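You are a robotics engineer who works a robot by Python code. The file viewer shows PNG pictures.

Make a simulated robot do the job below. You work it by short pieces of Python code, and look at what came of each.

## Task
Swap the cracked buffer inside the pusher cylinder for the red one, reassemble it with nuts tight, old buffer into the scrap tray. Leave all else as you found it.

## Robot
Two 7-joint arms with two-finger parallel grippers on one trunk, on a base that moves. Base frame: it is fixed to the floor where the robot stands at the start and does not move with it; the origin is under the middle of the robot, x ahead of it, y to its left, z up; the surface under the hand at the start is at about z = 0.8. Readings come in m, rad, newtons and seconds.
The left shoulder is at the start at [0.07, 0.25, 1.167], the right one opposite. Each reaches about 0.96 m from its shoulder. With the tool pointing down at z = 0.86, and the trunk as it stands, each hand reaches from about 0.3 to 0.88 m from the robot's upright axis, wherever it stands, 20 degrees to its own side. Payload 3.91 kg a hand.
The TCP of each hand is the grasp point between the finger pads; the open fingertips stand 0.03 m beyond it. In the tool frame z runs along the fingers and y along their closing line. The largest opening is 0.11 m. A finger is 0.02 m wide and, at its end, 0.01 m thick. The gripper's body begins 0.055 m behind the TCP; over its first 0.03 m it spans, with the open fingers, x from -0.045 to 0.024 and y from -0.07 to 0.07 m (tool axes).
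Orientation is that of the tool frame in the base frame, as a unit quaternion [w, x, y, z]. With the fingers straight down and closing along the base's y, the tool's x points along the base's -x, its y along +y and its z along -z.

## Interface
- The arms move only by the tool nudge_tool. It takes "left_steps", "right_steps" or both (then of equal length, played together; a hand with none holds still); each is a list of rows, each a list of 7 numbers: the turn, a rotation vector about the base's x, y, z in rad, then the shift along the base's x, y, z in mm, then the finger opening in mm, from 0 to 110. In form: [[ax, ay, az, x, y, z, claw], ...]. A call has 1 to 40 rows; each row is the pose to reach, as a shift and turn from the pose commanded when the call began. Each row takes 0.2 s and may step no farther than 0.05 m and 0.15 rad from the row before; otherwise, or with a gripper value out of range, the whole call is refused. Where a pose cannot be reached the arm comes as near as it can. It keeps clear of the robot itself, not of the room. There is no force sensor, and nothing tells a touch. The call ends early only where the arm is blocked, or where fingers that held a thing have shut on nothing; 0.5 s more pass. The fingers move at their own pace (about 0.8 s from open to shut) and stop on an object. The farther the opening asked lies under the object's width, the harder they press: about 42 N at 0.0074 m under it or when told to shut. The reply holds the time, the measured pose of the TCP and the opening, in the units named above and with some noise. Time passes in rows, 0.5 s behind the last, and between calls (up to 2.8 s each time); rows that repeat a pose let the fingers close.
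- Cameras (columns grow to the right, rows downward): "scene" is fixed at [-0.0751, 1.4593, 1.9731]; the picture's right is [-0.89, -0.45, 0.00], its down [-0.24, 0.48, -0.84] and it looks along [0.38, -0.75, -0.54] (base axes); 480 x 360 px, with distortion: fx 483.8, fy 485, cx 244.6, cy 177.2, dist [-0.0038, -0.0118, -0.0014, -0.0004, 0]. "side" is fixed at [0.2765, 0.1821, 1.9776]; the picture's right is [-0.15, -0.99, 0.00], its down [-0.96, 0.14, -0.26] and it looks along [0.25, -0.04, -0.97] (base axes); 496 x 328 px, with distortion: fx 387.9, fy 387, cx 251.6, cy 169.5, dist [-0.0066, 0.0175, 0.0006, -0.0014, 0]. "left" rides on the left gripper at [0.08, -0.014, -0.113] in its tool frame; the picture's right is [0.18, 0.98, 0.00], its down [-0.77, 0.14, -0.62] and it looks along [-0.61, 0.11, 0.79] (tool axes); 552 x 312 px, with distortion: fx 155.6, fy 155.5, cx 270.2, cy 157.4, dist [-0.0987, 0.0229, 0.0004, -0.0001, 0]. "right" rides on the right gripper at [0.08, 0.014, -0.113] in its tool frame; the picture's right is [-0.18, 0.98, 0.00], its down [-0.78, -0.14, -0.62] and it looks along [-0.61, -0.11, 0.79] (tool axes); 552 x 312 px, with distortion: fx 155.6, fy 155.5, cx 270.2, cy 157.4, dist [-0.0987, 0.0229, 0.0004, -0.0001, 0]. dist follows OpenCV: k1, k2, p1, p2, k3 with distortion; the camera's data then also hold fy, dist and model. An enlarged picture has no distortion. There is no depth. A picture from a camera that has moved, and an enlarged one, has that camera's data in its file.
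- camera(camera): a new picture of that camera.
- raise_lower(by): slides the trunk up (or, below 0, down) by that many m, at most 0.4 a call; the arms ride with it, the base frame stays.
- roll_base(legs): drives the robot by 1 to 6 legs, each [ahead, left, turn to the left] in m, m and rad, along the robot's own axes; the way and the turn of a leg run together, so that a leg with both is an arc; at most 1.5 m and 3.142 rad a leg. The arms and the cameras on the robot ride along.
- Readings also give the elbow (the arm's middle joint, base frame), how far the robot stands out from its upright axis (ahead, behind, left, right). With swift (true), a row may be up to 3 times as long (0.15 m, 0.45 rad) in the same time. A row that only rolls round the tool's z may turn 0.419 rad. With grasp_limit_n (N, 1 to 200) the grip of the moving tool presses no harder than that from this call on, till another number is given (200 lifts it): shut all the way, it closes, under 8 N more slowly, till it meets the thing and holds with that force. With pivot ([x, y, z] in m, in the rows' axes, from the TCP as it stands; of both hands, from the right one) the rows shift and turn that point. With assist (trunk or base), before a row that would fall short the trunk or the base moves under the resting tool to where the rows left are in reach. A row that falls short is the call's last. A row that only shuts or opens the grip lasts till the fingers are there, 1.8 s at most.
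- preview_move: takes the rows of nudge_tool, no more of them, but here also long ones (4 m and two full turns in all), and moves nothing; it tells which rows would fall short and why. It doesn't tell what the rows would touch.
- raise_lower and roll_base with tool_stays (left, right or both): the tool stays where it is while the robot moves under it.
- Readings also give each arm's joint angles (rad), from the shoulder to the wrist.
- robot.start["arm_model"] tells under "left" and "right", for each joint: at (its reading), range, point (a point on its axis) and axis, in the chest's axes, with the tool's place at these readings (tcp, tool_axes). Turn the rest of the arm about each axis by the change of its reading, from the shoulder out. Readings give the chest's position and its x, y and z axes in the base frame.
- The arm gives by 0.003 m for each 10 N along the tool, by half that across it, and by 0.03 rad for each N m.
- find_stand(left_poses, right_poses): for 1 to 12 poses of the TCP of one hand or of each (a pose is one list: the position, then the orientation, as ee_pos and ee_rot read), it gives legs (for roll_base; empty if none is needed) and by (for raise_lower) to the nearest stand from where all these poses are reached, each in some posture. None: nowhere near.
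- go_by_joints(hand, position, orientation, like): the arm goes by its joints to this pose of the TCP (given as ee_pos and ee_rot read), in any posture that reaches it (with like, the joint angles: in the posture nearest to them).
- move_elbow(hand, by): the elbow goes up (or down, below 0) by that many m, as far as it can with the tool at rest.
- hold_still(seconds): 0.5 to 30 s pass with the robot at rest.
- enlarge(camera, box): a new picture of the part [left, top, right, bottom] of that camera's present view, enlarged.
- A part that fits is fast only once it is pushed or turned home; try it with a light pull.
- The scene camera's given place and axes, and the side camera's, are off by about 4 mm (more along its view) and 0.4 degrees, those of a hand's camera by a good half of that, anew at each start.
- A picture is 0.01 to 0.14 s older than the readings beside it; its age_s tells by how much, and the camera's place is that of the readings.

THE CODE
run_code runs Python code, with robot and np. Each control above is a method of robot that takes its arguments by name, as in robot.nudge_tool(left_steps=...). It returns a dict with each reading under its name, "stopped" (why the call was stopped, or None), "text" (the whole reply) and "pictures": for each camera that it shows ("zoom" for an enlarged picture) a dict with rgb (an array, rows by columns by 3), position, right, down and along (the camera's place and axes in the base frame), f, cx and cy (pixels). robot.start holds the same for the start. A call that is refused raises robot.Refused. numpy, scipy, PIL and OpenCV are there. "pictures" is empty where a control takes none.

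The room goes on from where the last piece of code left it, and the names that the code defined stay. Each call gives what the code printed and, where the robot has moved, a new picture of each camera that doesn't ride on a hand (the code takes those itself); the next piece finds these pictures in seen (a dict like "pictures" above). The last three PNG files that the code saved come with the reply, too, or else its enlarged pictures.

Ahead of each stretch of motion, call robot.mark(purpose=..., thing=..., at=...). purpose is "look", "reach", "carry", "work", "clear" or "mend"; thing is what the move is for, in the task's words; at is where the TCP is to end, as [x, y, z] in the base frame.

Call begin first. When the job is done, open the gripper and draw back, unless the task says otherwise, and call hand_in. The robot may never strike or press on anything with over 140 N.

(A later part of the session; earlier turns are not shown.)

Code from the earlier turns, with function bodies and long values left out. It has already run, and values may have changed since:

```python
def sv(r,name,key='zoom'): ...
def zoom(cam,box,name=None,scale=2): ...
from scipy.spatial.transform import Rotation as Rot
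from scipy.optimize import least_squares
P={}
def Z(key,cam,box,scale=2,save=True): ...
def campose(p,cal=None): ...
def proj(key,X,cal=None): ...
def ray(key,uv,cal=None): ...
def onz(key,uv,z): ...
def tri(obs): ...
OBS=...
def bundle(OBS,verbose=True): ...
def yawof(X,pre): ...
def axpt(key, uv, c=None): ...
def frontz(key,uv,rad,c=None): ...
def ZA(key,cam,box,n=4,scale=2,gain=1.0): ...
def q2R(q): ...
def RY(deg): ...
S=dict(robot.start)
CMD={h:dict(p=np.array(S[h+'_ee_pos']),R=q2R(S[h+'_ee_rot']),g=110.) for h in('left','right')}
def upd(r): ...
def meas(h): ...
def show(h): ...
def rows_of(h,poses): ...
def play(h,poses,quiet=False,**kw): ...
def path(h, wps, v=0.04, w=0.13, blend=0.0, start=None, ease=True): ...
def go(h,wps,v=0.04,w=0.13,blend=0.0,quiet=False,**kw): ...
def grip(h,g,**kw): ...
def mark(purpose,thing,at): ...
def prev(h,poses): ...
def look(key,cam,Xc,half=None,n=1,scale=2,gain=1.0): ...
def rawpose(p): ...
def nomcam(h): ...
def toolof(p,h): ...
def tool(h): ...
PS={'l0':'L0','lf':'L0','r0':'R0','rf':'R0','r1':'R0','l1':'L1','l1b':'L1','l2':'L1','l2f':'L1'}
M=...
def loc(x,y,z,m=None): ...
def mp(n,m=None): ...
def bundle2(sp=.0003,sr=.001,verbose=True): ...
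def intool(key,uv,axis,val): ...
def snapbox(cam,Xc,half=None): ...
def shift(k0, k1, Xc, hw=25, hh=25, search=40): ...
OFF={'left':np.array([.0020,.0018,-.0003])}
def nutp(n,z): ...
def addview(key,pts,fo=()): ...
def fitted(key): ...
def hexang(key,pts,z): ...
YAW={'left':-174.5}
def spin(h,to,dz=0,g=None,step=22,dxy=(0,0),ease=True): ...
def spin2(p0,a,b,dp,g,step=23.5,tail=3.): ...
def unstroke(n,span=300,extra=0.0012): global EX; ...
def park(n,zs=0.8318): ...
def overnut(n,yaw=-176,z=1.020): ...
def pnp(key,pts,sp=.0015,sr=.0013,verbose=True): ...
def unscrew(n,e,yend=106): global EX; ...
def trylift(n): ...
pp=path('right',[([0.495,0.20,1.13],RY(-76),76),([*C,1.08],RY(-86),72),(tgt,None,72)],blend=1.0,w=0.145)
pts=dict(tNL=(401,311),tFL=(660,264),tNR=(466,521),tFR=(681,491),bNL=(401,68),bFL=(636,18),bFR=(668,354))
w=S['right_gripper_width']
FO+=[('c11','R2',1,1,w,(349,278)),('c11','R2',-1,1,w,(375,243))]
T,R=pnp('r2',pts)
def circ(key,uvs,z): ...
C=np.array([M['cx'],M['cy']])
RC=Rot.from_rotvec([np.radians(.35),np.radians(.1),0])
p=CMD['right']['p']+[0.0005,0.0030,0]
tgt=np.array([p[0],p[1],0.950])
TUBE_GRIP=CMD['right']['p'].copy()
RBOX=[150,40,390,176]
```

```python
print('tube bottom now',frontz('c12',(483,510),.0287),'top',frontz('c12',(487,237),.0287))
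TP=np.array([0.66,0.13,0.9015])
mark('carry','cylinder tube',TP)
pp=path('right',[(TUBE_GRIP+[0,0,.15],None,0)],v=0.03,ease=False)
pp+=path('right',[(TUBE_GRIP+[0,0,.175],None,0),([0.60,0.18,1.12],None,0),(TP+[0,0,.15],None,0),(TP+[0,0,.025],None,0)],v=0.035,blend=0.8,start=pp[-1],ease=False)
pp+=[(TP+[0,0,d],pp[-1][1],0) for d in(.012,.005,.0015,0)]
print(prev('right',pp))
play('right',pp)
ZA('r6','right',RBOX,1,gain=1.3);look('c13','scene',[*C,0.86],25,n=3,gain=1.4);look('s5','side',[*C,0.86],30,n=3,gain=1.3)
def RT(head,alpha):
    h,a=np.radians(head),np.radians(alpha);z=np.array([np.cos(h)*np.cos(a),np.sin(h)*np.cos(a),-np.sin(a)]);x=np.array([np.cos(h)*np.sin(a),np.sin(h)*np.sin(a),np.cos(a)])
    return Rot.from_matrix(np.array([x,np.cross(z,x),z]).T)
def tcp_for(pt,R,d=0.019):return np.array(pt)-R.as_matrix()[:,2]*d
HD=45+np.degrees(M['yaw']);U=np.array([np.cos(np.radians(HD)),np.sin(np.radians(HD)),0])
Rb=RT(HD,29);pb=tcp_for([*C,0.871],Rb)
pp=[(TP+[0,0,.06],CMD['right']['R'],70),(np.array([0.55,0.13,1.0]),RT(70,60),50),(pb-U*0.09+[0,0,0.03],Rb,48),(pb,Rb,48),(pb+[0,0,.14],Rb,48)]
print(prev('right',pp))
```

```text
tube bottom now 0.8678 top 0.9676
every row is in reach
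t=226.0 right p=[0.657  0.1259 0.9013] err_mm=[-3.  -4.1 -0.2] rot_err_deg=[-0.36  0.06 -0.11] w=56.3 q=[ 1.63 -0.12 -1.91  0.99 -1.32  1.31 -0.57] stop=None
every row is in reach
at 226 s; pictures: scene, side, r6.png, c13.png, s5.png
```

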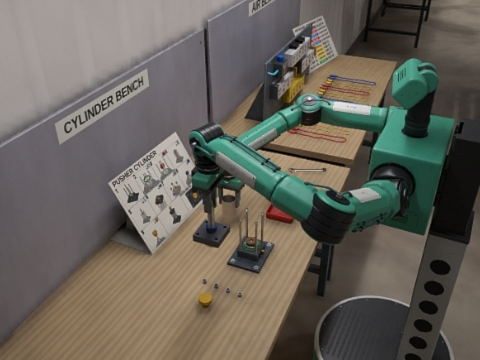

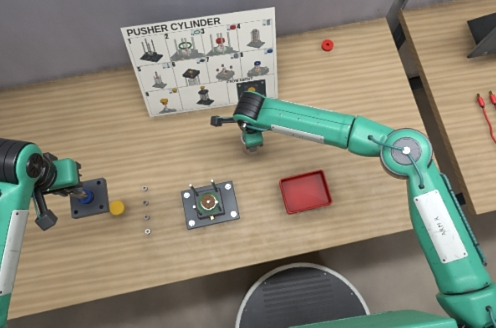

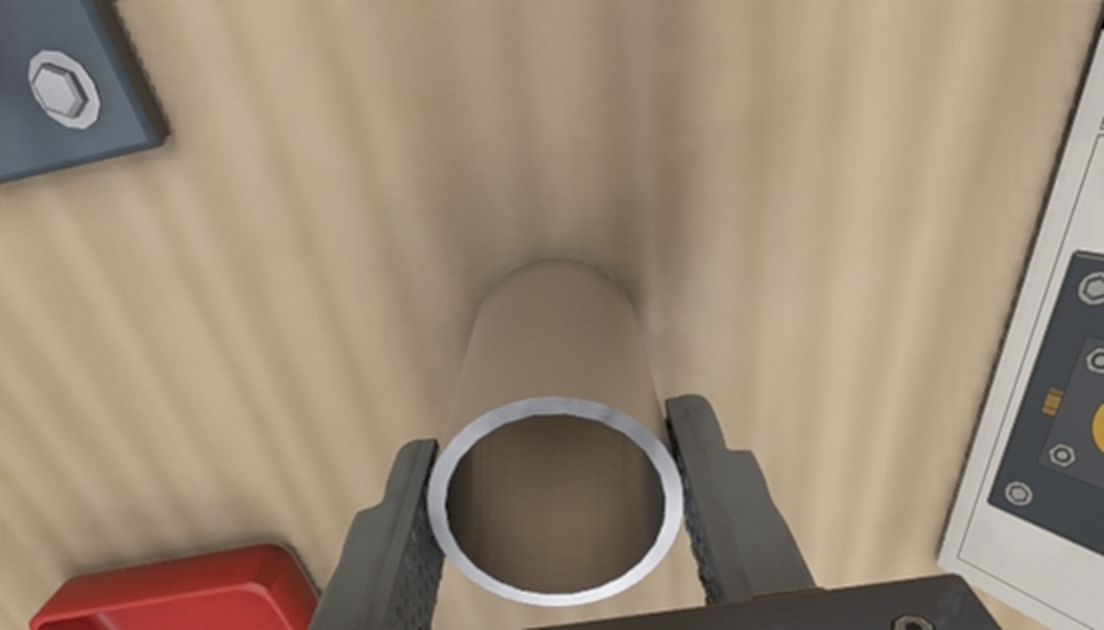

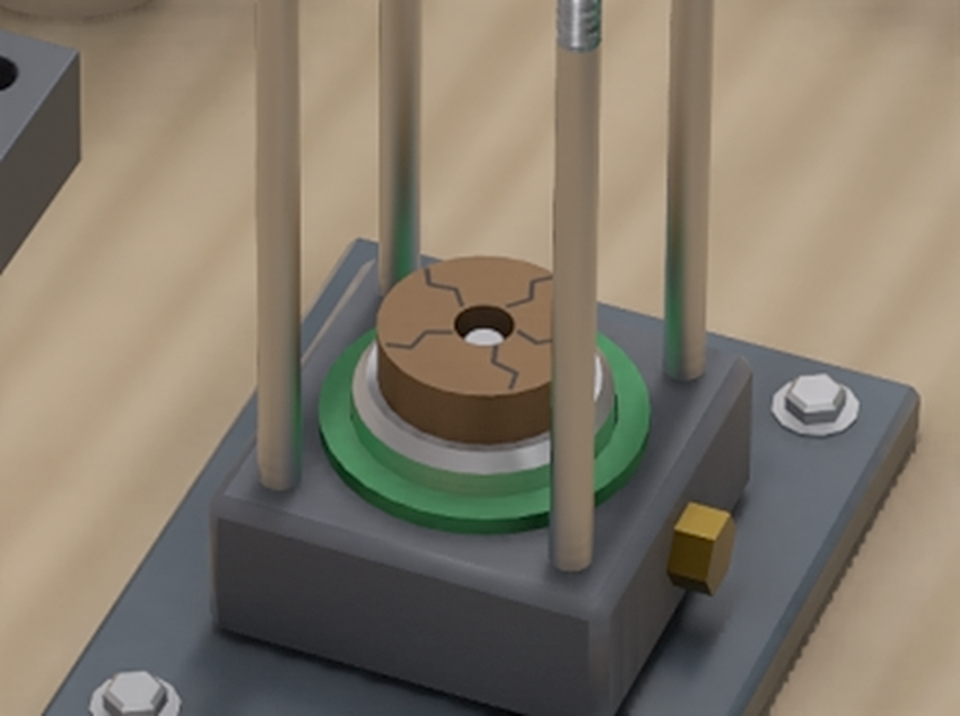

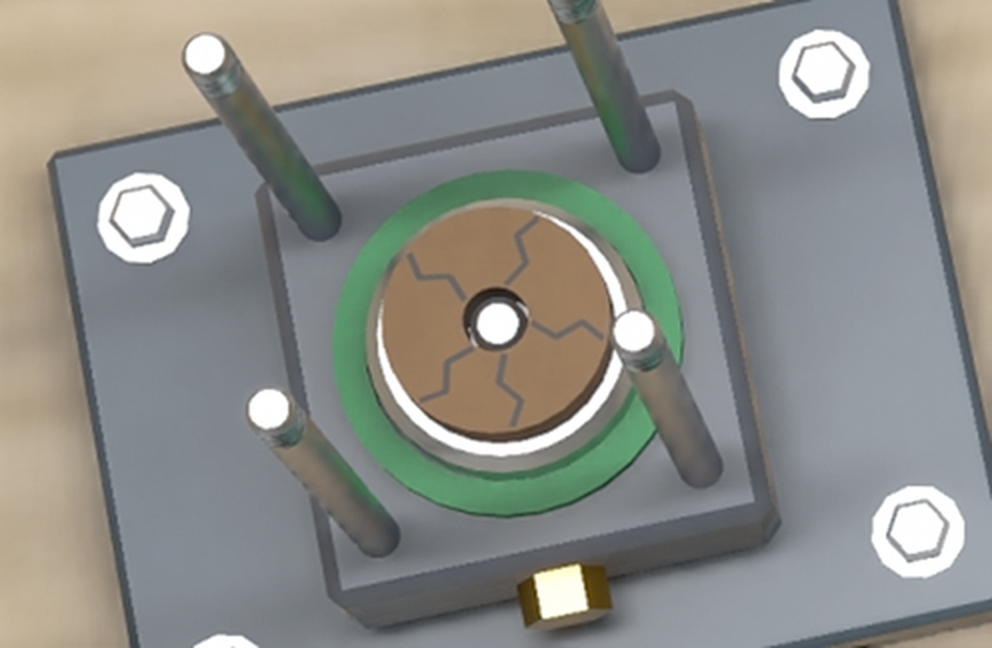

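```python
print('buffer top',tri([('c13',(484,324)),('s5',(496,318))]),'peg',tri([('c13',(483,341)),('s5',(497,323))]),frontz('c13',(484,394),.02),frontz('c13',(483,444),.02),'dia',np.linalg.norm(onz('s5',(381,318),.868)-onz('s5',(611,318),.868)))
TUBE_SET=(CMD['right']['p'].copy(),CMD['right']['R'])
mark('clear','cylinder tube',TP+[0,0,.06]);grip('right',72,quiet=True)
pb=tcp_for([*C,0.871],Rb);pre=pb-U*0.075+[0,0,0.02]+[0.0015,0.002,0]
mark('reach','cracked buffer',pre)
go('right',[(TP+[0,0,.065],None,72),(np.array([0.55,0.12,0.99]),RT(70,58),56),(pre-U*.03+[0,0,.02],Rb,50),(pre,None,50)],blend=0.8,w=0.13);print(S['right_elbow'])
look('r7','right',[*C,0.87],110,gain=1.3);look('c14','scene',[*C,0.88],50,gain=1.4);look('l22','left',[0.46,0.24,0.88],60,gain=1.3)
```

```text
buffer top (array([0.4921, 0.2748, 0.8678]), array([0.1853, 0.1853])) peg (array([0.4921, 0.2751, 0.8639]), array([0.2767, 0.2767])) 0.8684 0.8563 dia 0.04008058817585766
t=229.8 right p=[0.432  0.1752 0.9283] err_mm=[ -1.3 -33.   28.1] rot_err_deg=[-3.38  2.14  2.6 ] w=51.6 q=[ 1.38  0.16 -1.81  2.1  -2.87  1.1   1.41] stop=None
[0.4586, -0.2936, 1.0886]
at 230 s; pictures: scene, side, r7.png, c14.png, l22.png
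```

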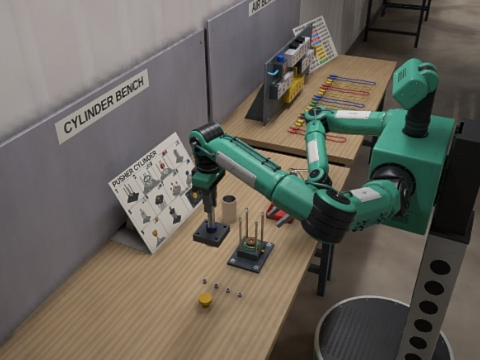

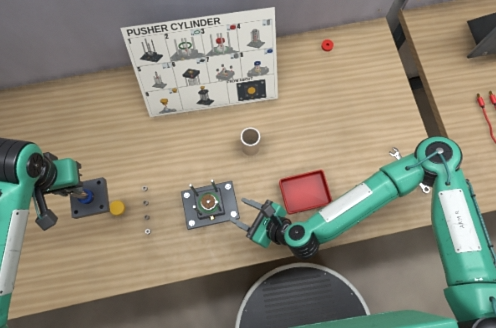

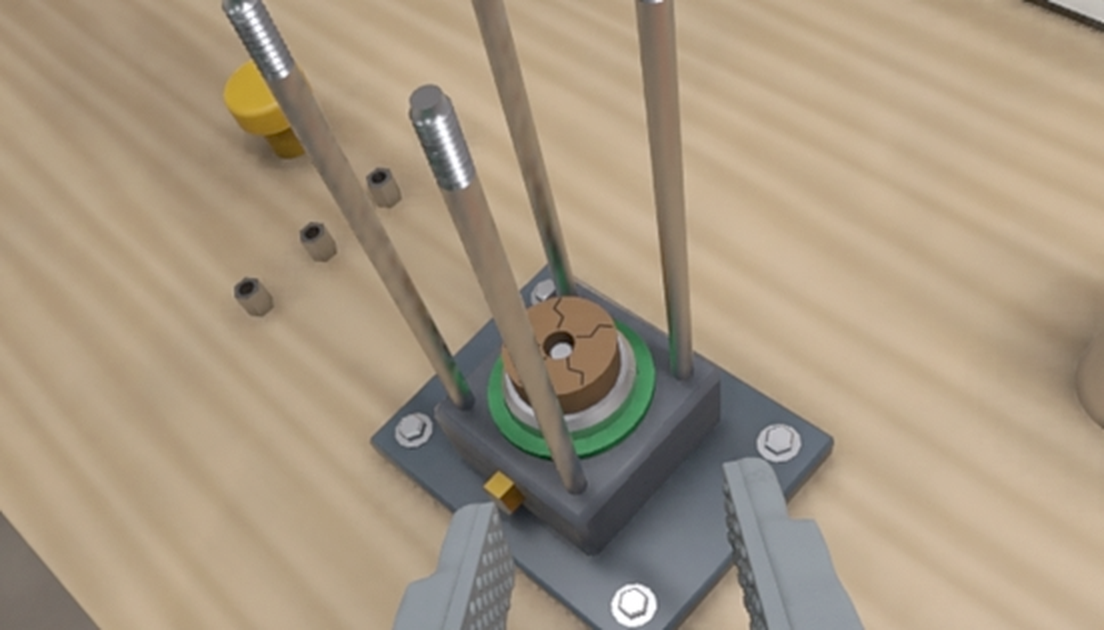

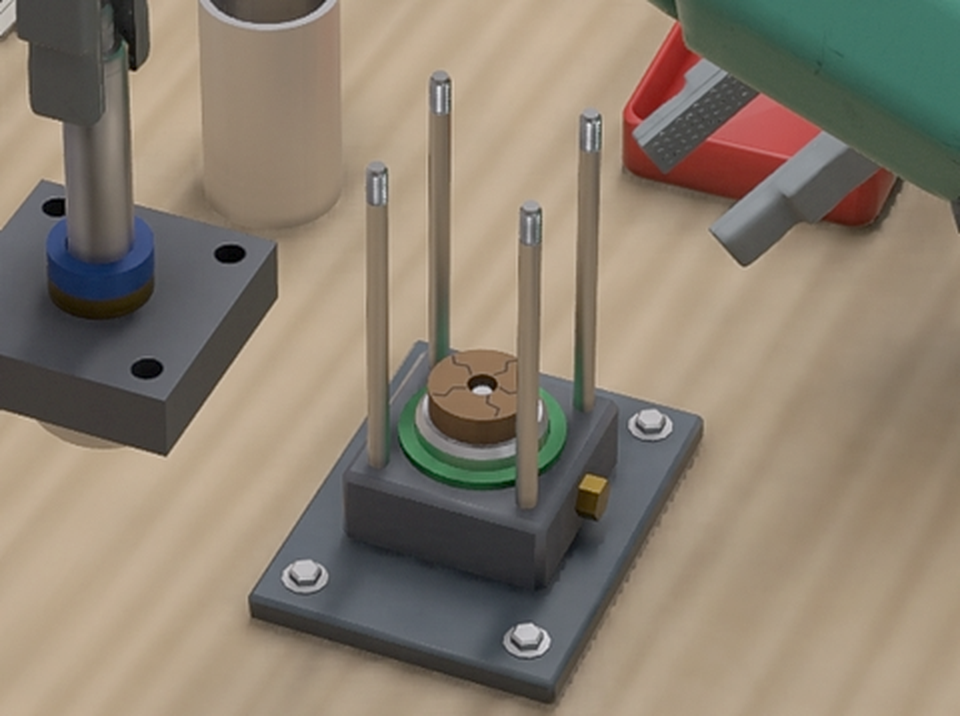

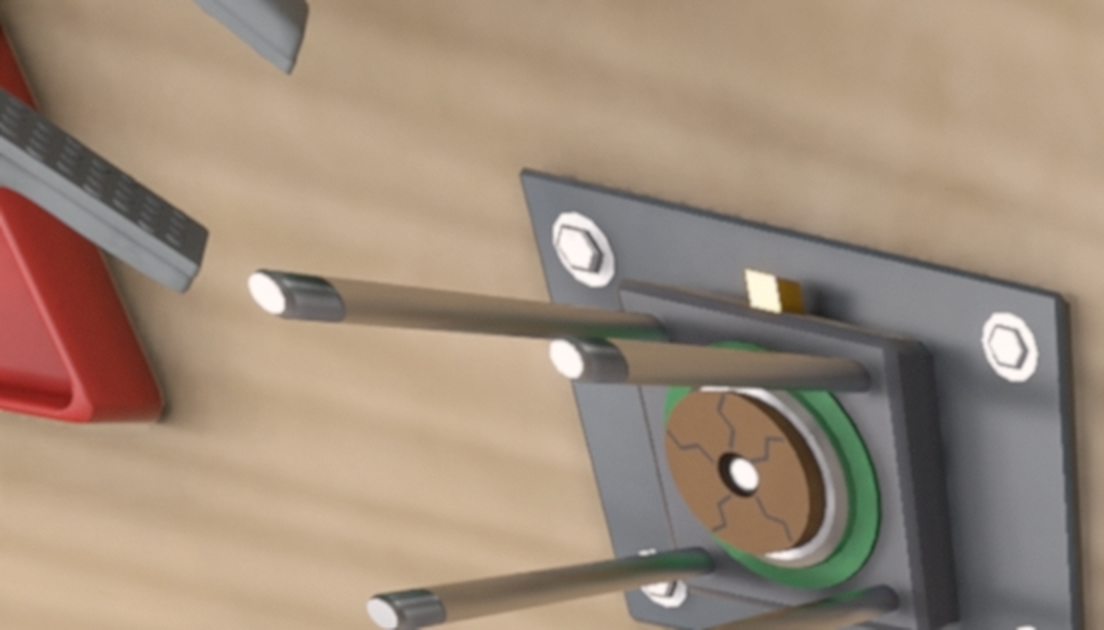

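```python
print(S['text'])
AM=robot.start['arm_model']
def fk(h,q,full=False):
    m=AM[h];R=np.eye(3);t=np.zeros(3);pts=[]
    for i in range(7):
        a=np.array(m['axis'][i]);a/=np.linalg.norm(a);p=np.array(m['point'][i]);pts.append(R@p+t)
        Ri=Rot.from_rotvec(a*(q[i]-m['at'][i])).as_matrix();t=t+R@(p-Ri@p);R=R@Ri
    Rc=np.array(S['chest axes']).T;c=np.array(S['chest position'])+CH
    out=(Rc@(R@np.array(m['tcp'])+t)+c,Rc@R@np.array(m['tool_axes']).T)
    return out+(np.array(pts)@Rc.T+c,) if full else out
CH=np.zeros(3)
print(fk('right',S['right_joint angles'],True))
def ik(h,p,R,q0,j=None,val=None):
    lo,hi=np.array(AM[h]['range']).T;Rm=R.as_matrix()
    def res(q):
        t,Rq=fk(h,q);r=np.r_[(t-p),0.2*Rot.from_matrix(Rq@Rm.T).as_rotvec()]
        return np.r_[r,0.05*(q[j]-val)] if j is not None else np.r_[r,1e-4*(q-q0)]
    s=least_squares(res,np.clip(q0,lo+1e-3,hi-1e-3),bounds=(lo,hi),max_nfev=60);return s.x,np.linalg.norm(s.fun[:6])
rng=np.random.default_rng(0);lo,hi=np.array(AM['right']['range']).T;sol=[]
for i in range(60):
    q,e=ik('right',pb,Rb,rng.uniform(lo,hi))
    if e<3e-4:sol.append(q)
for q in sorted(sol,key=lambda q:(np.sign(q[5]),q[0])):print(np.round(q,2),np.round(fk('right',q,True)[2][3],2))
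```

```text
t: 229.8
left_ee_pos: [0.4978, 0.5288, 1.2001]
left_ee_rot: [0.0, -0.035, 0.999, 0.001]
left_gripper_width: 0.0191
left_joint angles: [-0.304, 1.988, 0.541, 1.651, 1.984, -1.728, 0.358]
left_elbow: [0.1344, 0.6118, 1.3254]
right_ee_pos: [0.432, 0.1752, 0.9283]
right_ee_rot: [-0.204, 0.791, 0.384, 0.432]
right_gripper_width: 0.0516
right_joint angles: [1.382, 0.157, -1.812, 2.105, -2.868, 1.103, 1.408]
right_elbow: [0.4586, -0.2936, 1.0886]
right hand out of reach, approached as far as the arm can: row 13 (row 13: joint 5 at its end (1 is at the shoulder); short by 0.016 m and 0.07 rad)
right joints allow a turn about the tool's z of: [1.92, -4.538]
trunk travel left (down, up): [-0.602, 0.338]
robot x, y, heading: [0.0014, 0.0021, -0.001]
stands out: [0.545, 0.29, 0.692, 0.367]
chest position: [0.0046, 0.0032, 1.1679]
chest axes: [[1.0, -0.0001, -0.0038], [0.0001, 1.0, -0.0024], [0.0038, 0.0024, 1.0]]
(array([0.4294, 0.1743, 0.9311]), array([[ 0.3287,  0.7832,  0.5279],
       [ 0.4299, -0.6217,  0.6547],
       [ 0.8409,  0.0118, -0.5411]]), array([[ 0.0708, -0.173 ,  1.1684],
       [ 0.0708, -0.2486,  1.1685],
       [ 0.1871, -0.2674,  1.1461],
       [ 0.4608, -0.292 ,  1.0888],
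       [ 0.4308, -0.1778,  1.0672],
       [ 0.3291,  0.0499,  1.0339],
       [ 0.3581,  0.0859,  1.0041]]))
[ 0.1  -0.4  -0.76  1.74 -0.09 -1.03  2.98] [ 0.12 -0.08  0.81]
[ 0.1  -0.4  -0.76  1.74 -0.09 -1.03  2.98] [ 0.12 -0.08  0.81]
[ 0.1  -0.4  -0.76  1.74 -0.09 -1.03  2.99] [ 0.12 -0.08  0.81]
[ 0.1  -0.4  -0.76  1.74 -0.09 -1.03  2.99] [ 0.12 -0.08  0.81]
[ 0.11 -0.39 -0.77  1.74 -0.09 -1.03  3.  ] [ 0.12 -0.08  0.81]
[ 0.11 -0.39 -0.77  1.74 -0.09 -1.03  3.  ] [ 0.12 -0.08  0.81]
[ 0.11 -0.39 -0.77  1.74 -0.09 -1.03  3.  ] [ 0.12 -0.08  0.81]
[ 0.11 -0.39 -0.77  1.74 -0.09 -1.03  3.  ] [ 0.12 -0.08  0.81]
[ 0.54 -0.09 -1.15  1.74  0.02 -1.05 -2.64] [ 0.28 -0.19  0.83]
[ 0.61 -0.06 -1.22  1.74  0.04 -1.05 -2.54] [ 0.31 -0.2   0.85]
[ 1.4  -0.07 -1.95  1.74  0.16 -0.95 -1.52] [ 0.46 -0.2   1.09]
[ 1.53 -0.13 -2.06  1.74  0.17 -0.93 -1.33] [ 0.46 -0.18  1.14]
[ 1.66 -0.21 -2.18  1.74  0.17 -0.9  -1.14] [ 0.46 -0.15  1.19]
[ 1.7  -0.24 -2.21  1.74  0.17 -0.89 -1.07] [ 0.45 -0.14  1.21]
at 230 s; pictures: none, as the robot has not moved
```

```python
RB=onz('s2',(456,292),0.812);print(RB)
q0=np.array(S['right_joint angles'])
for dz in(-0.06,-0.10,-0.14):
  for dx in (0,):
    CH=np.array([dx,0,dz]);print('trunk',dz)
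    for nm,p,R in[('pre',pre,Rb),('seat',pb,Rb),('above',pb+[0,0,.14],Rb),('tray',tcp_for([.49,-.01,.83],RT(30,50)),RT(30,50))]+[('red%d'%h,tcp_for([*RB[:2],.815],RT(h,29)),RT(h,29)) for h in(4,15)]:
        out=[]
        for v in(-1.7,-1.9,-2.1):
            q,e=ik('right',p,R,q0,2,v);out.append(f"{np.round(q,2)} e={e*1000:.1f} ez={fk('right',q,True)[2][3][2]:.2f}")
        print('  ',nm,*out)
CH=np.zeros(3)
```

```text
[ 0.9804 -0.1854  0.812 ]
trunk -0.06
   pre [ 1.36  0.08 -1.73  2.05 -2.86  1.17  1.4 ] e=3.6 ez=1.02 [ 1.58  0.02 -1.9   2.05 -2.86  1.11  1.67] e=1.0 ez=1.10 [ 1.84 -0.1  -2.1   2.05 -2.86  1.03  2.01] e=1.1 ez=1.21
   seat [ 1.32 -0.02 -1.71  1.81 -2.86  1.04  1.34] e=1.6 ez=1.01 [ 1.53 -0.07 -1.9   1.81 -2.85  0.97  1.61] e=0.0 ez=1.09 [ 1.78 -0.18 -2.1   1.81 -2.85  0.89  1.95] e=0.0 ez=1.18
   above [ 1.75 -0.03 -1.7   1.87 -2.52  1.01  1.47] e=0.0 ez=1.18 [ 2.   -0.09 -1.9   1.87 -2.51  0.84  1.75] e=0.0 ez=1.27 [ 2.27 -0.22 -2.1   1.87 -2.58  0.66  2.13] e=0.0 ez=1.35
   tray [ 1.33  0.56 -1.7   2.25 -2.57  1.28  1.32] e=0.0 ez=1.02 [ 1.52  0.52 -1.9   2.25 -2.55  1.18  1.48] e=0.0 ez=1.08 [ 1.72  0.44 -2.1   2.25 -2.56  1.06  1.67] e=0.0 ez=1.15
   red4 [ 1.35  0.18 -1.7   0.53 -2.34  0.35  0.91] e=0.0 ez=1.02 [ 1.39  0.17 -1.9   0.53 -2.25  0.31  1.02] e=0.0 ez=1.03 [ 1.44  0.15 -2.1   0.53 -2.17  0.26  1.13] e=0.0 ez=1.05
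   red15 [ 1.34  0.2  -1.7   0.47 -1.57  0.23  0.06] e=0.0 ez=1.02 [ 1.39  0.19 -1.9   0.47 -1.35  0.18  0.03] e=0.0 ez=1.03 [ 1.43  0.18 -2.1   0.47 -1.05  0.14 -0.08] e=0.0 ez=1.04
trunk -0.1
   pre [ 1.45  0.07 -1.7   2.08 -2.79  1.19  1.43] e=0.0 ez=1.02 [ 1.73  0.01 -1.9   2.08 -2.77  1.09  1.74] e=0.0 ez=1.12 [ 2.02 -0.13 -2.1   2.08 -2.79  0.96  2.12] e=0.0 ez=1.23
   seat [ 1.42 -0.02 -1.7   1.84 -2.78  1.06  1.36] e=0.0 ez=1.01 [ 1.66 -0.08 -1.9   1.84 -2.76  0.96  1.66] e=0.0 ez=1.10 [ 1.92 -0.2  -2.1   1.84 -2.77  0.85  2.02] e=0.0 ez=1.19
   above [ 1.88 -0.03 -1.7   1.86 -2.41  0.96  1.49] e=0.0 ez=1.19 [ 2.13 -0.09 -1.9   1.87 -2.4   0.78  1.76] e=0.0 ez=1.27 [ 2.4  -0.21 -2.1   1.87 -2.5   0.57  2.14] e=0.0 ez=1.35
   tray [ 1.45  0.56 -1.7   2.29 -2.46  1.29  1.35] e=0.0 ez=1.02 [ 1.65  0.52 -1.9   2.29 -2.44  1.17  1.5 ] e=0.0 ez=1.09 [ 1.85  0.44 -2.1   2.29 -2.45  1.03  1.68] e=0.0 ez=1.16
   red4 [ 1.4   0.23 -1.7   0.63 -2.32  0.41  0.91] e=0.0 ez=1.00 [ 1.46  0.22 -1.9   0.63 -2.24  0.37  1.02] e=0.0 ez=1.02 [ 1.52  0.19 -2.1   0.63 -2.15  0.31  1.13] e=0.0 ez=1.04
   red15 [ 1.4   0.26 -1.7   0.58 -1.74  0.28  0.25] e=0.0 ez=1.00 [ 1.46  0.25 -1.9   0.58 -1.57  0.22  0.27] e=0.0 ez=1.02 [ 1.51  0.22 -2.1   0.58 -1.35  0.17  0.23] e=0.0 ez=1.03
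trunk -0.14
   pre [ 1.61  0.06 -1.7   2.1  -2.68  1.17  1.5 ] e=0.0 ez=1.04 [ 1.89 -0.   -1.9   2.1  -2.67  1.03  1.81] e=0.0 ez=1.15 [ 2.19 -0.14 -2.1   2.1  -2.72  0.87  2.2 ] e=0.0 ez=1.25
   seat [ 1.55 -0.03 -1.7   1.86 -2.68  1.05  1.41] e=0.0 ez=1.02 [ 1.8  -0.09 -1.9   1.86 -2.66  0.93  1.71] e=0.0 ez=1.11 [ 2.07 -0.21 -2.1   1.86 -2.69  0.78  2.07] e=0.0 ez=1.20
   above [ 2.   -0.02 -1.7   1.85 -2.3   0.91  1.48] e=0.0 ez=1.19 [ 2.25 -0.08 -1.9   1.85 -2.28  0.7   1.73] e=0.0 ez=1.27 [ 2.51 -0.2  -2.1   1.85 -2.39  0.48  2.11] e=0.0 ez=1.34
   tray [ 1.58  0.56 -1.7   2.31 -2.34  1.28  1.37] e=0.0 ez=1.03 [ 1.78  0.51 -1.9   2.31 -2.32  1.14  1.51] e=0.0 ez=1.10 [ 1.98  0.43 -2.1   2.31 -2.33  0.98  1.68] e=0.0 ez=1.17
   red4 [ 1.46  0.26 -1.7   0.7  -2.28  0.47  0.89] e=0.0 ez=0.98 [ 1.52  0.25 -1.9   0.7  -2.19  0.42  0.99] e=0.0 ez=1.00 [ 1.59  0.22 -2.1   0.7  -2.09  0.36  1.09] e=0.0 ez=1.02
   red15 [ 1.46  0.29 -1.7   0.66 -1.79  0.34  0.32] e=0.0 ez=0.98 [ 1.52  0.28 -1.9   0.66 -1.64  0.27  0.35] e=0.0 ez=1.00 [ 1.58  0.25 -2.1   0.66 -1.44  0.21  0.34] e=0.0 ez=1.02
at 230 s; pictures: none, as the robot has not moved
```

```python
def play(h,poses,quiet=False,**kw):
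    for i in range(0,len(poses),40):
        ch=poses[i:i+40];r=robot.nudge_tool(**{h+'_steps':rows_of(h,ch)},**kw);upd(r)
        CMD[h]=dict(p=np.array(ch[-1][0],float),R=ch[-1][1],g=ch[-1][2])
        if r['stopped'] or 'out of reach' in r['text'] or 'short by' in r['text']:
            print('STOPPED',r['text']);show(h);raise RuntimeError('stopped')
    if not quiet:show(h)
    return r
def resync(h):
    p,R=meas(h);t,Rt=tool(h);CMD[h]['p']=(p+t)/2;CMD[h]['R']=Rot.concatenate([R,Rot.from_matrix(Rt)]).mean()
mark('reach','cracked buffer',pre)
r=robot.raise_lower(by=-0.12,tool_stays='right');upd(r);print(r['text'])
resync('right');CMD['left']['p']=CMD['left']['p']-[0,0,.12];show('left')
pre=pb-U*0.075+[0,0,0.02]
pp=path('right',[(pre,Rb,50)],v=0.02);print(prev('right',pp));play('right',pp)
look('r8','right',[*C,0.87],110,gain=1.3);look('l22','left',[0.46,0.24,0.88],70,gain=1.3)
```

```text
t: 232.3
left_ee_pos: [0.4979, 0.5294, 1.0799]
left_ee_rot: [0.0, -0.035, 0.999, 0.001]
left_gripper_width: 0.0191
left_joint angles: [-0.314, 1.983, 0.557, 1.648, 1.979, -1.735, 0.358]
left_elbow: [0.1398, 0.6128, 1.2048]
right_ee_pos: [0.4307, 0.1755, 0.9281]
right_ee_rot: [-0.204, 0.791, 0.384, 0.432]
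right_gripper_width: 0.0516
right_joint angles: [1.597, 0.159, -1.63, 2.173, -2.552, 1.162, 1.356]
right_elbow: [0.4674, -0.293, 1.0573]
trunk travel left (down, up): [-0.482, 0.458]
robot x, y, heading: [0.0014, 0.0021, -0.001]
stands out: [0.545, 0.29, 0.693, 0.363]
chest position: [0.004, 0.0026, 1.0465]
chest axes: [[1.0, 0.0, -0.0038], [0.0, 1.0, -0.0025], [0.0038, 0.0025, 1.0]]
t=232.3 left p=[0.4979 0.5294 1.0799] err_mm=[-2.1 -0.6 -0.1] rot_err_deg=[0.11 0.   0.01] w=19.1 q=[-0.31  1.98  0.56  1.65  1.98 -1.74  0.36] stop=None
every row is in reach
t=233.5 right p=[0.433  0.2064 0.8996] err_mm=[ 1.2  0.2 -0.6] rot_err_deg=[0.07 0.01 0.11] w=51.6 q=[ 1.5   0.08 -1.68  2.11 -2.75  1.21  1.43] stop=None
at 233 s; pictures: scene, side, r8.png, l22.png
```

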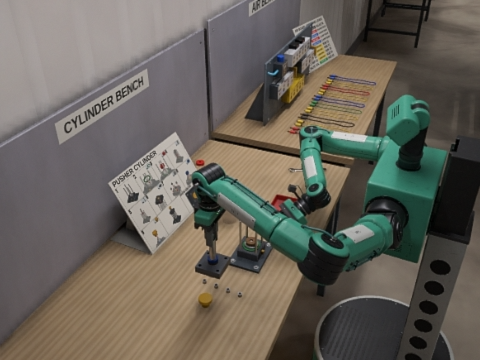

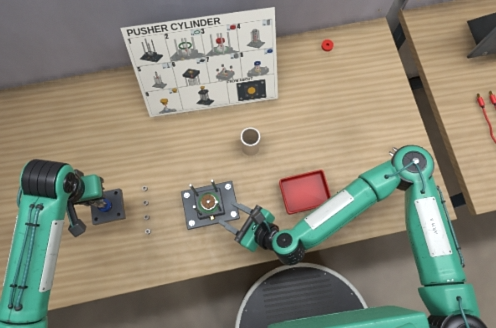

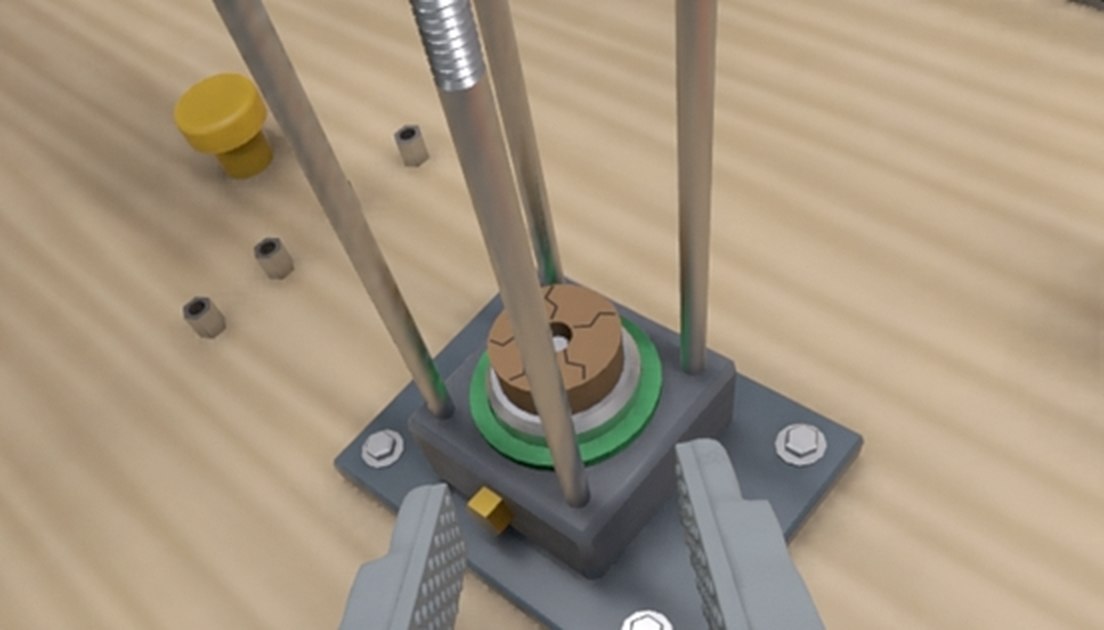

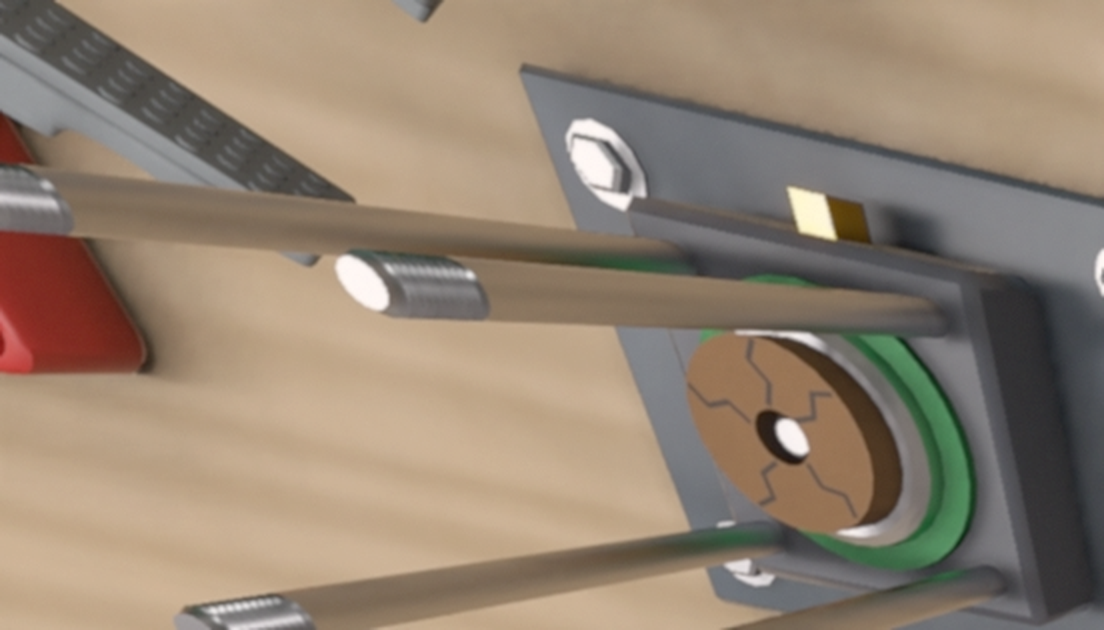

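```python
look('r9','right',[0.478,0.258,0.86],125,gain=1.3);look('r10','right',nutp('NR',.97),70,gain=1.3);look('s6','side',[0.46,0.24,0.88],41,gain=1.3)
```

```text
at 233 s; pictures: r9.png, r10.png, s6.png
```

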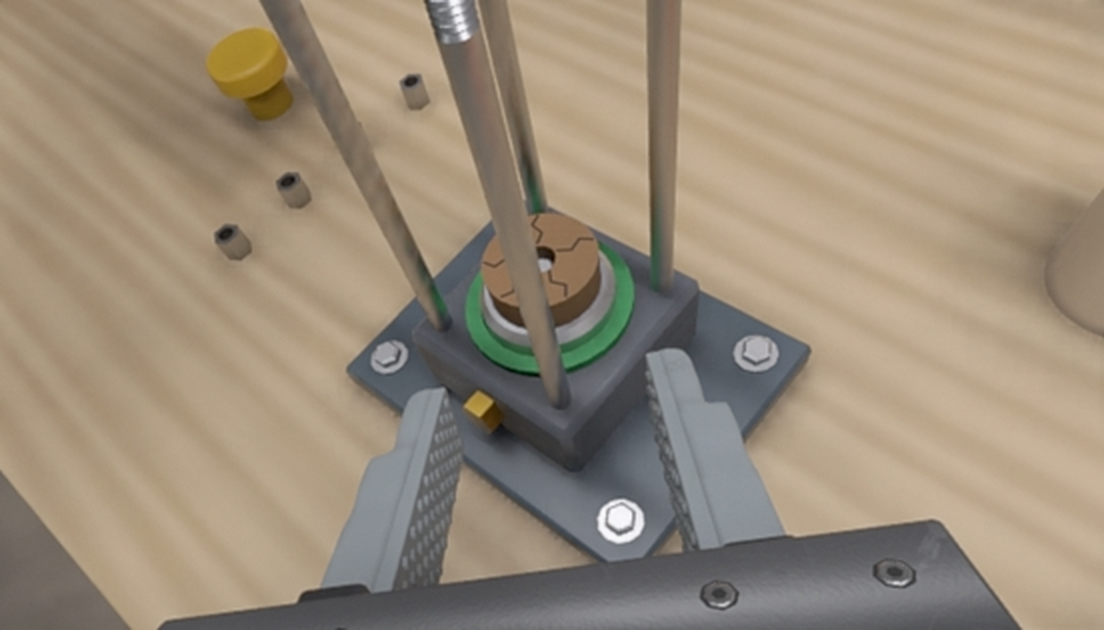

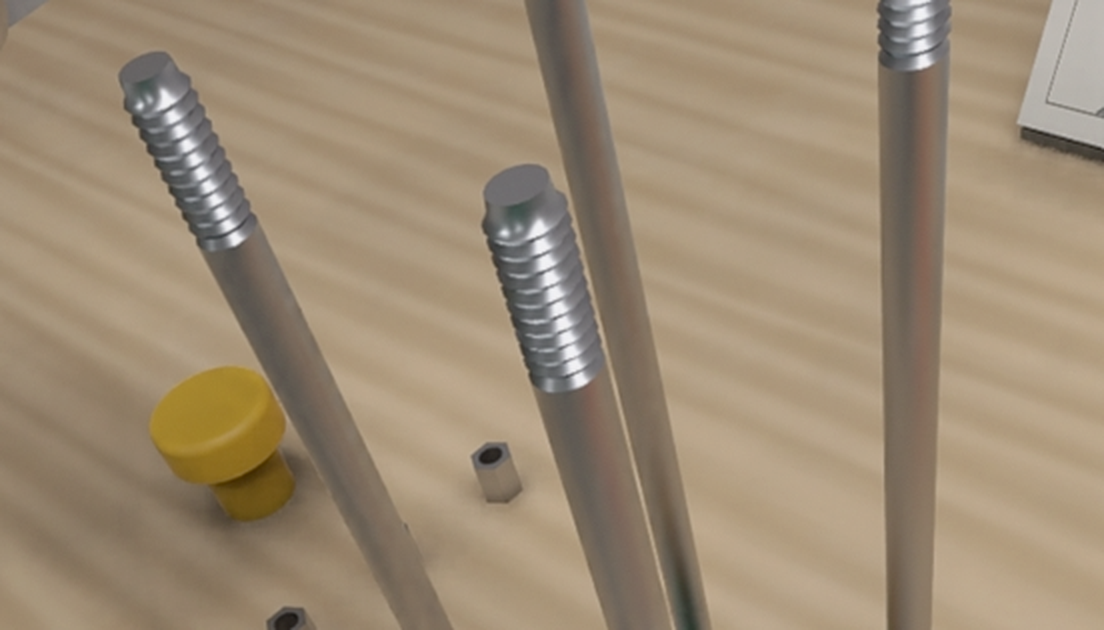

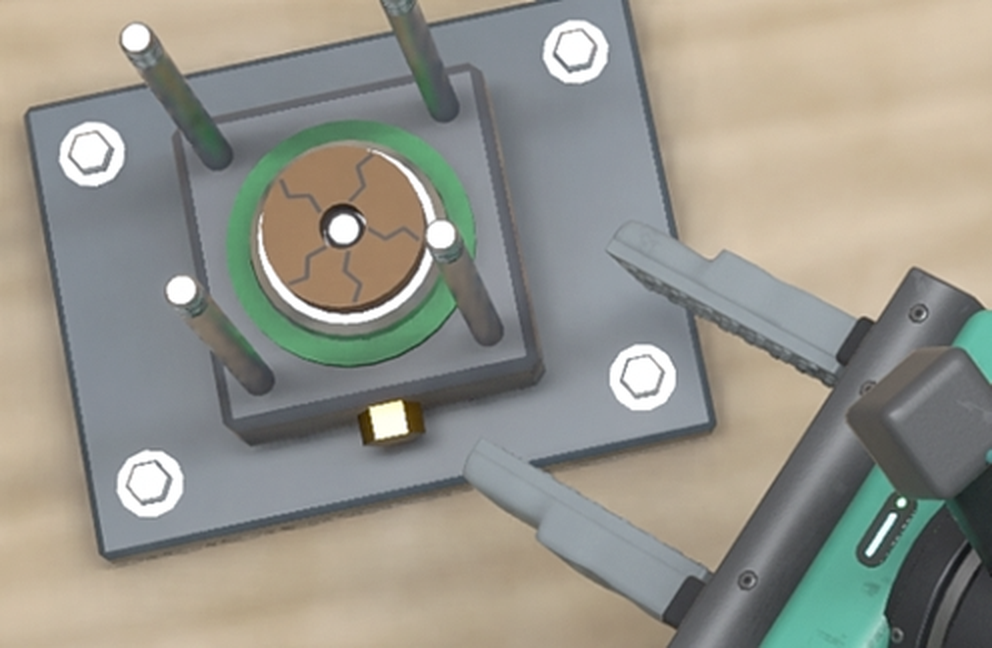

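```python
addview('r7',dict(tNR=(427,100),bNL=(412,428),bFR=(779,440),bNR=(633,604)))
addview('r9',dict(bNL=(388,354),bFR=(757,350),bNR=(621,519)),[(1,-1,(445,388)),(1,1,(646,354))])
PS['r10']='R9';OBS['tNR'].append(('r10',(517,185)));OBS['tNL'].append(('r10',(145,67)))
w=S['right_gripper_width'];FO+=[('s6','R9',1,1,w,(607,248)),('s6','R9',1,-1,w,(484,438))]
bundle2(sp=.0008,sr=.0012)
T,R=fitted('r9');e=T-CMD['right']['p'];print(e*1000,np.degrees((Rot.from_matrix(R)*Rb.inv()).as_rotvec()))
C=np.array([M['cx'],M['cy']]);pb=tcp_for([0.4921,0.2749,0.8712],Rb);tgt=pb-e
mark('reach','cracked buffer',tgt)
pp=path('right',[(tgt-U*0.025+[0,0,.008],Rb,48),(tgt,Rb,48)],v=0.016,blend=.5);print(prev('right',pp))
play('right',pp)
look('r11','right',[*C,0.86],125,gain=1.3);look('c15','scene',[*C,0.865],25,n=2,gain=1.4);look('s7','side',[*C,0.88],35,gain=1.3)
```

```text
cost 119.71873177805358 rms px 0.8271264901225792 [('nFL', 'c0', array([0.8, 2. ])), ('cNL', 'c0', array([-1.1, -2.7])), ('cNL', 'l0', array([-2.2,  0.7])), ('bFL', 'r2', array([ 1.2, -2.3])), ('bNL', 'l6', array([-0.5, -2.3])), ('tNR', 'r2', array([-0.8,  2.6])), ('f', 'l9', array([ 2.1, -0.7])), ('f', 'l17', array([-1.4, -2.1])), ('f', 'c11', array([-0.7, -3. ])), ('f', 's6', array([-2.3, -1.6]))]
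scene [-3.9616  1.5515  1.6391  0.4915 -1.1554  2.9741]
side [ 0.3896  2.0192 -1.1246 -0.3542 -0.0713  6.2929]
left [ 1.1186 -0.8993 -0.6197 -1.1951 -2.4393  4.0796]
right [-3.5296 -2.4566  3.0974 -0.2973 -0.4712 -5.2232]
{'cx': 0.492, 'cy': 0.2753, 'yaw': 0.0675, 'zn': 0.9821, 'zc': 0.9699, 'zb': 0.8155, 'an': 0.0289, 'ac': 0.0397, 'bx': 0.0434, 'by': 0.0637, 'fw': 0.0095, 'fy': 0.0008, 'fz': 0.0295, 'zt': 0.9805}
L0 [ 0.78  0.27  0.69  0.21 -0.39  0.31]
R0 [-0.92 -1.37 -1.22  0.99 -0.26 -0.03]
L1 [-0.16  0.19 -0.43  0.63  1.17 -0.42]
L3 [ 0.04  0.05 -0.32 -0.69  0.4   0.58]
L6 [-0.46  0.66  0.56  0.1   0.19  0.72]
L8 [-0.2   0.61 -1.33 -1.02  0.5   0.15]
L9 [-1.17 -0.05 -0.32 -0.45 -0.31 -0.68]
L16 [ 0.55 -0.23  0.7   0.4  -0.2   0.48]
L17 [ 0.72  0.89  0.5  -0.53  1.29 -0.48]
R2 [-0.09 -0.33  0.13  0.21 -0.98  0.36]
R7 [ 0.49 -0.2  -0.23  0.97  0.17 -0.43]
R9 [-0.6  -0.27  0.53 -0.85 -1.49 -0.53]
[ 0.5164 -0.269  -1.2791] [ 0.1242 -0.0118  0.1493]
every row is in reach
t=235.1 right p=[0.4812 0.2634 0.8811] err_mm=[ 0.5  0.8 -0.6] rot_err_deg=[-0.08  0.11  0.04] w=48.6 q=[ 1.49 -0.02 -1.69  1.86 -2.73  1.07  1.38] stop=None
at 235 s; pictures: scene, side, r11.png, c15.png, s7.png
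```

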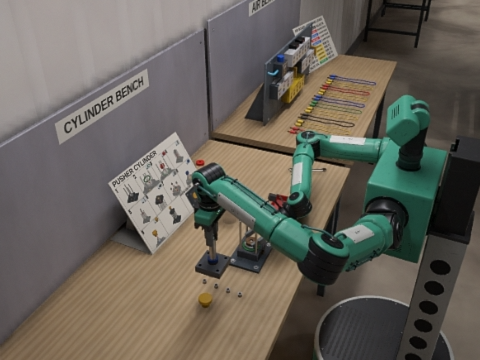

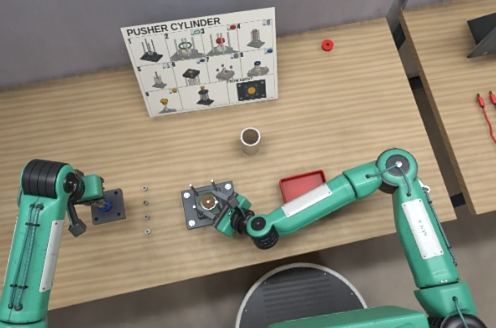

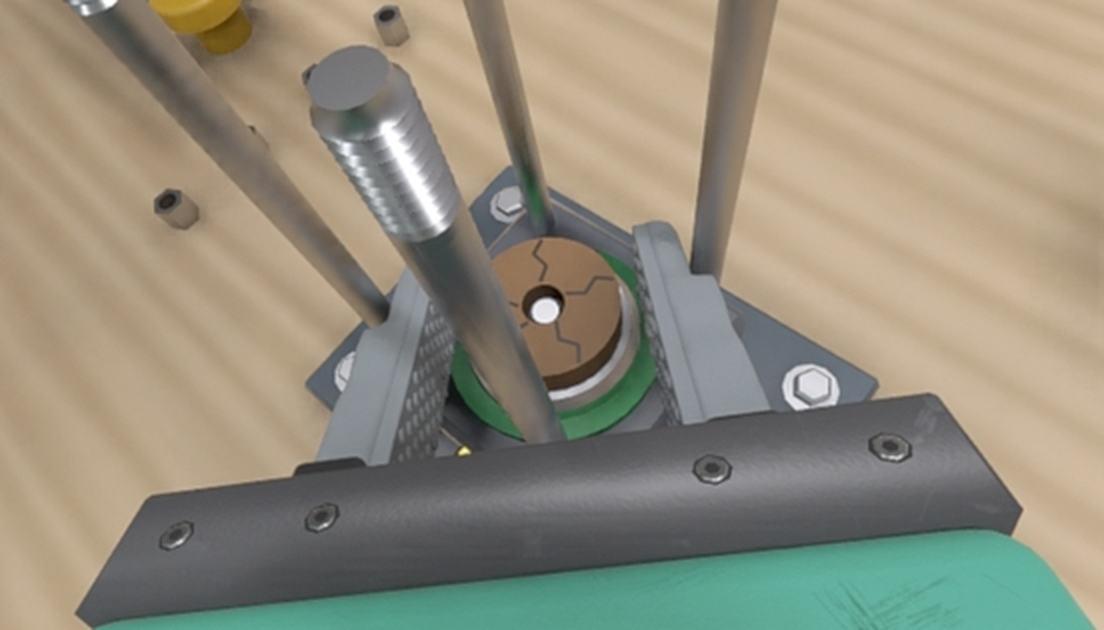

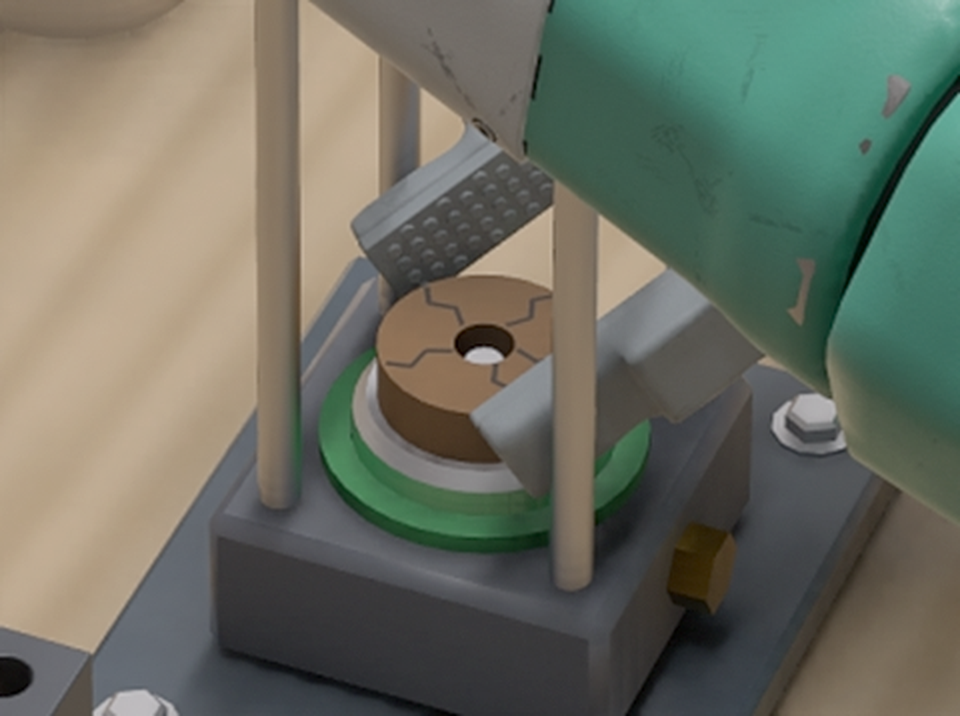

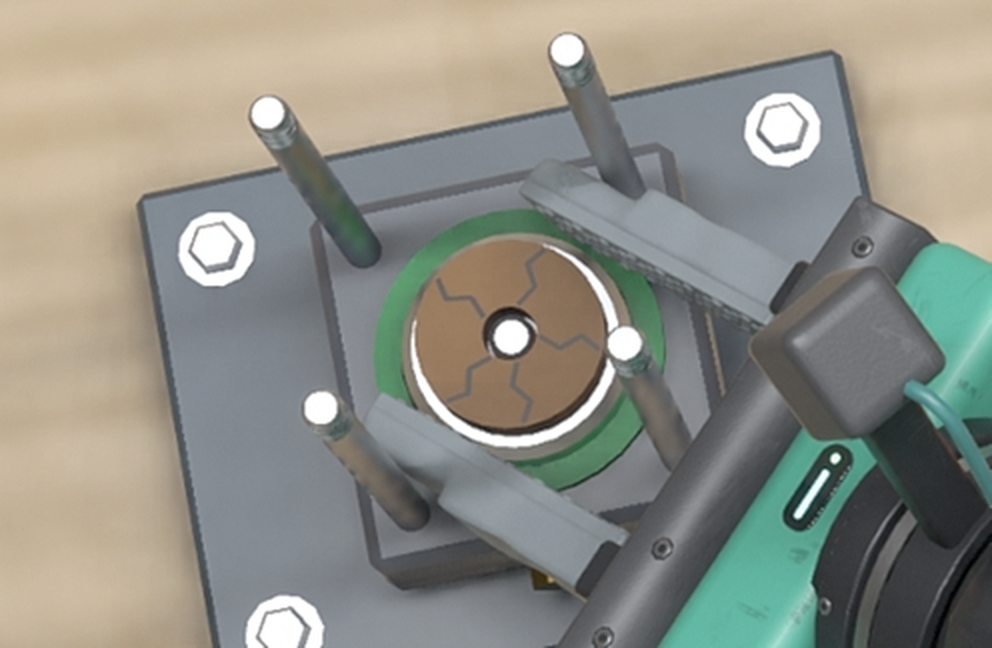

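```python
PEG=np.array([0.4921,0.2752,0.8640])
T,R=pnp('r11',[('tNR',(349,78)),('bFL',(508,200)),('bFR',(813,384)),(PEG,(545,309))]);print('grip point',T+R@[0,0,.019])
BUF_GRIP=CMD['right']['p'].copy()
grip('right',0)
BBOX=[205,70,355,155];ZA('r12','right',BBOX,2,gain=1.3)
mark('work','cracked buffer',BUF_GRIP+[0,0,.016])
go('right',[(BUF_GRIP+[0,0,.016],None,0)],v=0.005)
ZA('r13','right',BBOX,2,gain=1.3);look('c16','scene',[*C,0.865],25,n=2,gain=1.4)
print('tray',tri([('c2',(180,505)),('S',(278.5,179.5))]),onz('c2',(186,608),.8),axpt('c2',(180,507),onz('c2',(186,608),.8)),onz('c2',(575,697),.8),axpt('c2',(585,610),onz('c2',(575,697),.8)))
for uv in[(279,180),(323,170),(332,203),(287,214)]:print(onz('S',uv,.83))
```

```text
pnp res [-0.  -0.5  1.8 -0.2 -1.9  0.7  0.6  1.6] tcp [0.4811 0.2622 0.8822] tcp-cmd [ 0.44 -0.42  0.49] tip [0.4983 0.282  0.8676]
grip point [0.492  0.2748 0.8729]
t=236.6 right p=[0.4808 0.2631 0.8809] err_mm=[ 0.1  0.5 -0.8] rot_err_deg=[-0.04  0.02  0.02] w=38.2 q=[ 1.48 -0.02 -1.69  1.86 -2.73  1.07  1.38] stop=None
t=237.8 right p=[0.4807 0.2624 0.898 ] err_mm=[ 0.  -0.2  0.3] rot_err_deg=[-0.02  0.08  0.23] w=38.2 q=[ 1.51 -0.02 -1.67  1.87 -2.7   1.08  1.36] stop=None
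tray (array([0.5323, 0.0599, 0.8353]), array([0.6545, 0.6545])) [0.5315 0.0546 0.8   ] (np.float64(0.8311), np.float64(2.22)) [0.4318 0.0445 0.8   ] (np.float64(0.8268), np.float64(1.05))
[0.5324 0.0582 0.83  ]
[ 0.5437 -0.0795  0.83  ]
[ 0.44   -0.0864  0.83  ]
[0.4271 0.0518 0.83  ]
at 238 s; pictures: scene, side, r12.png, r13.png, c16.png
```

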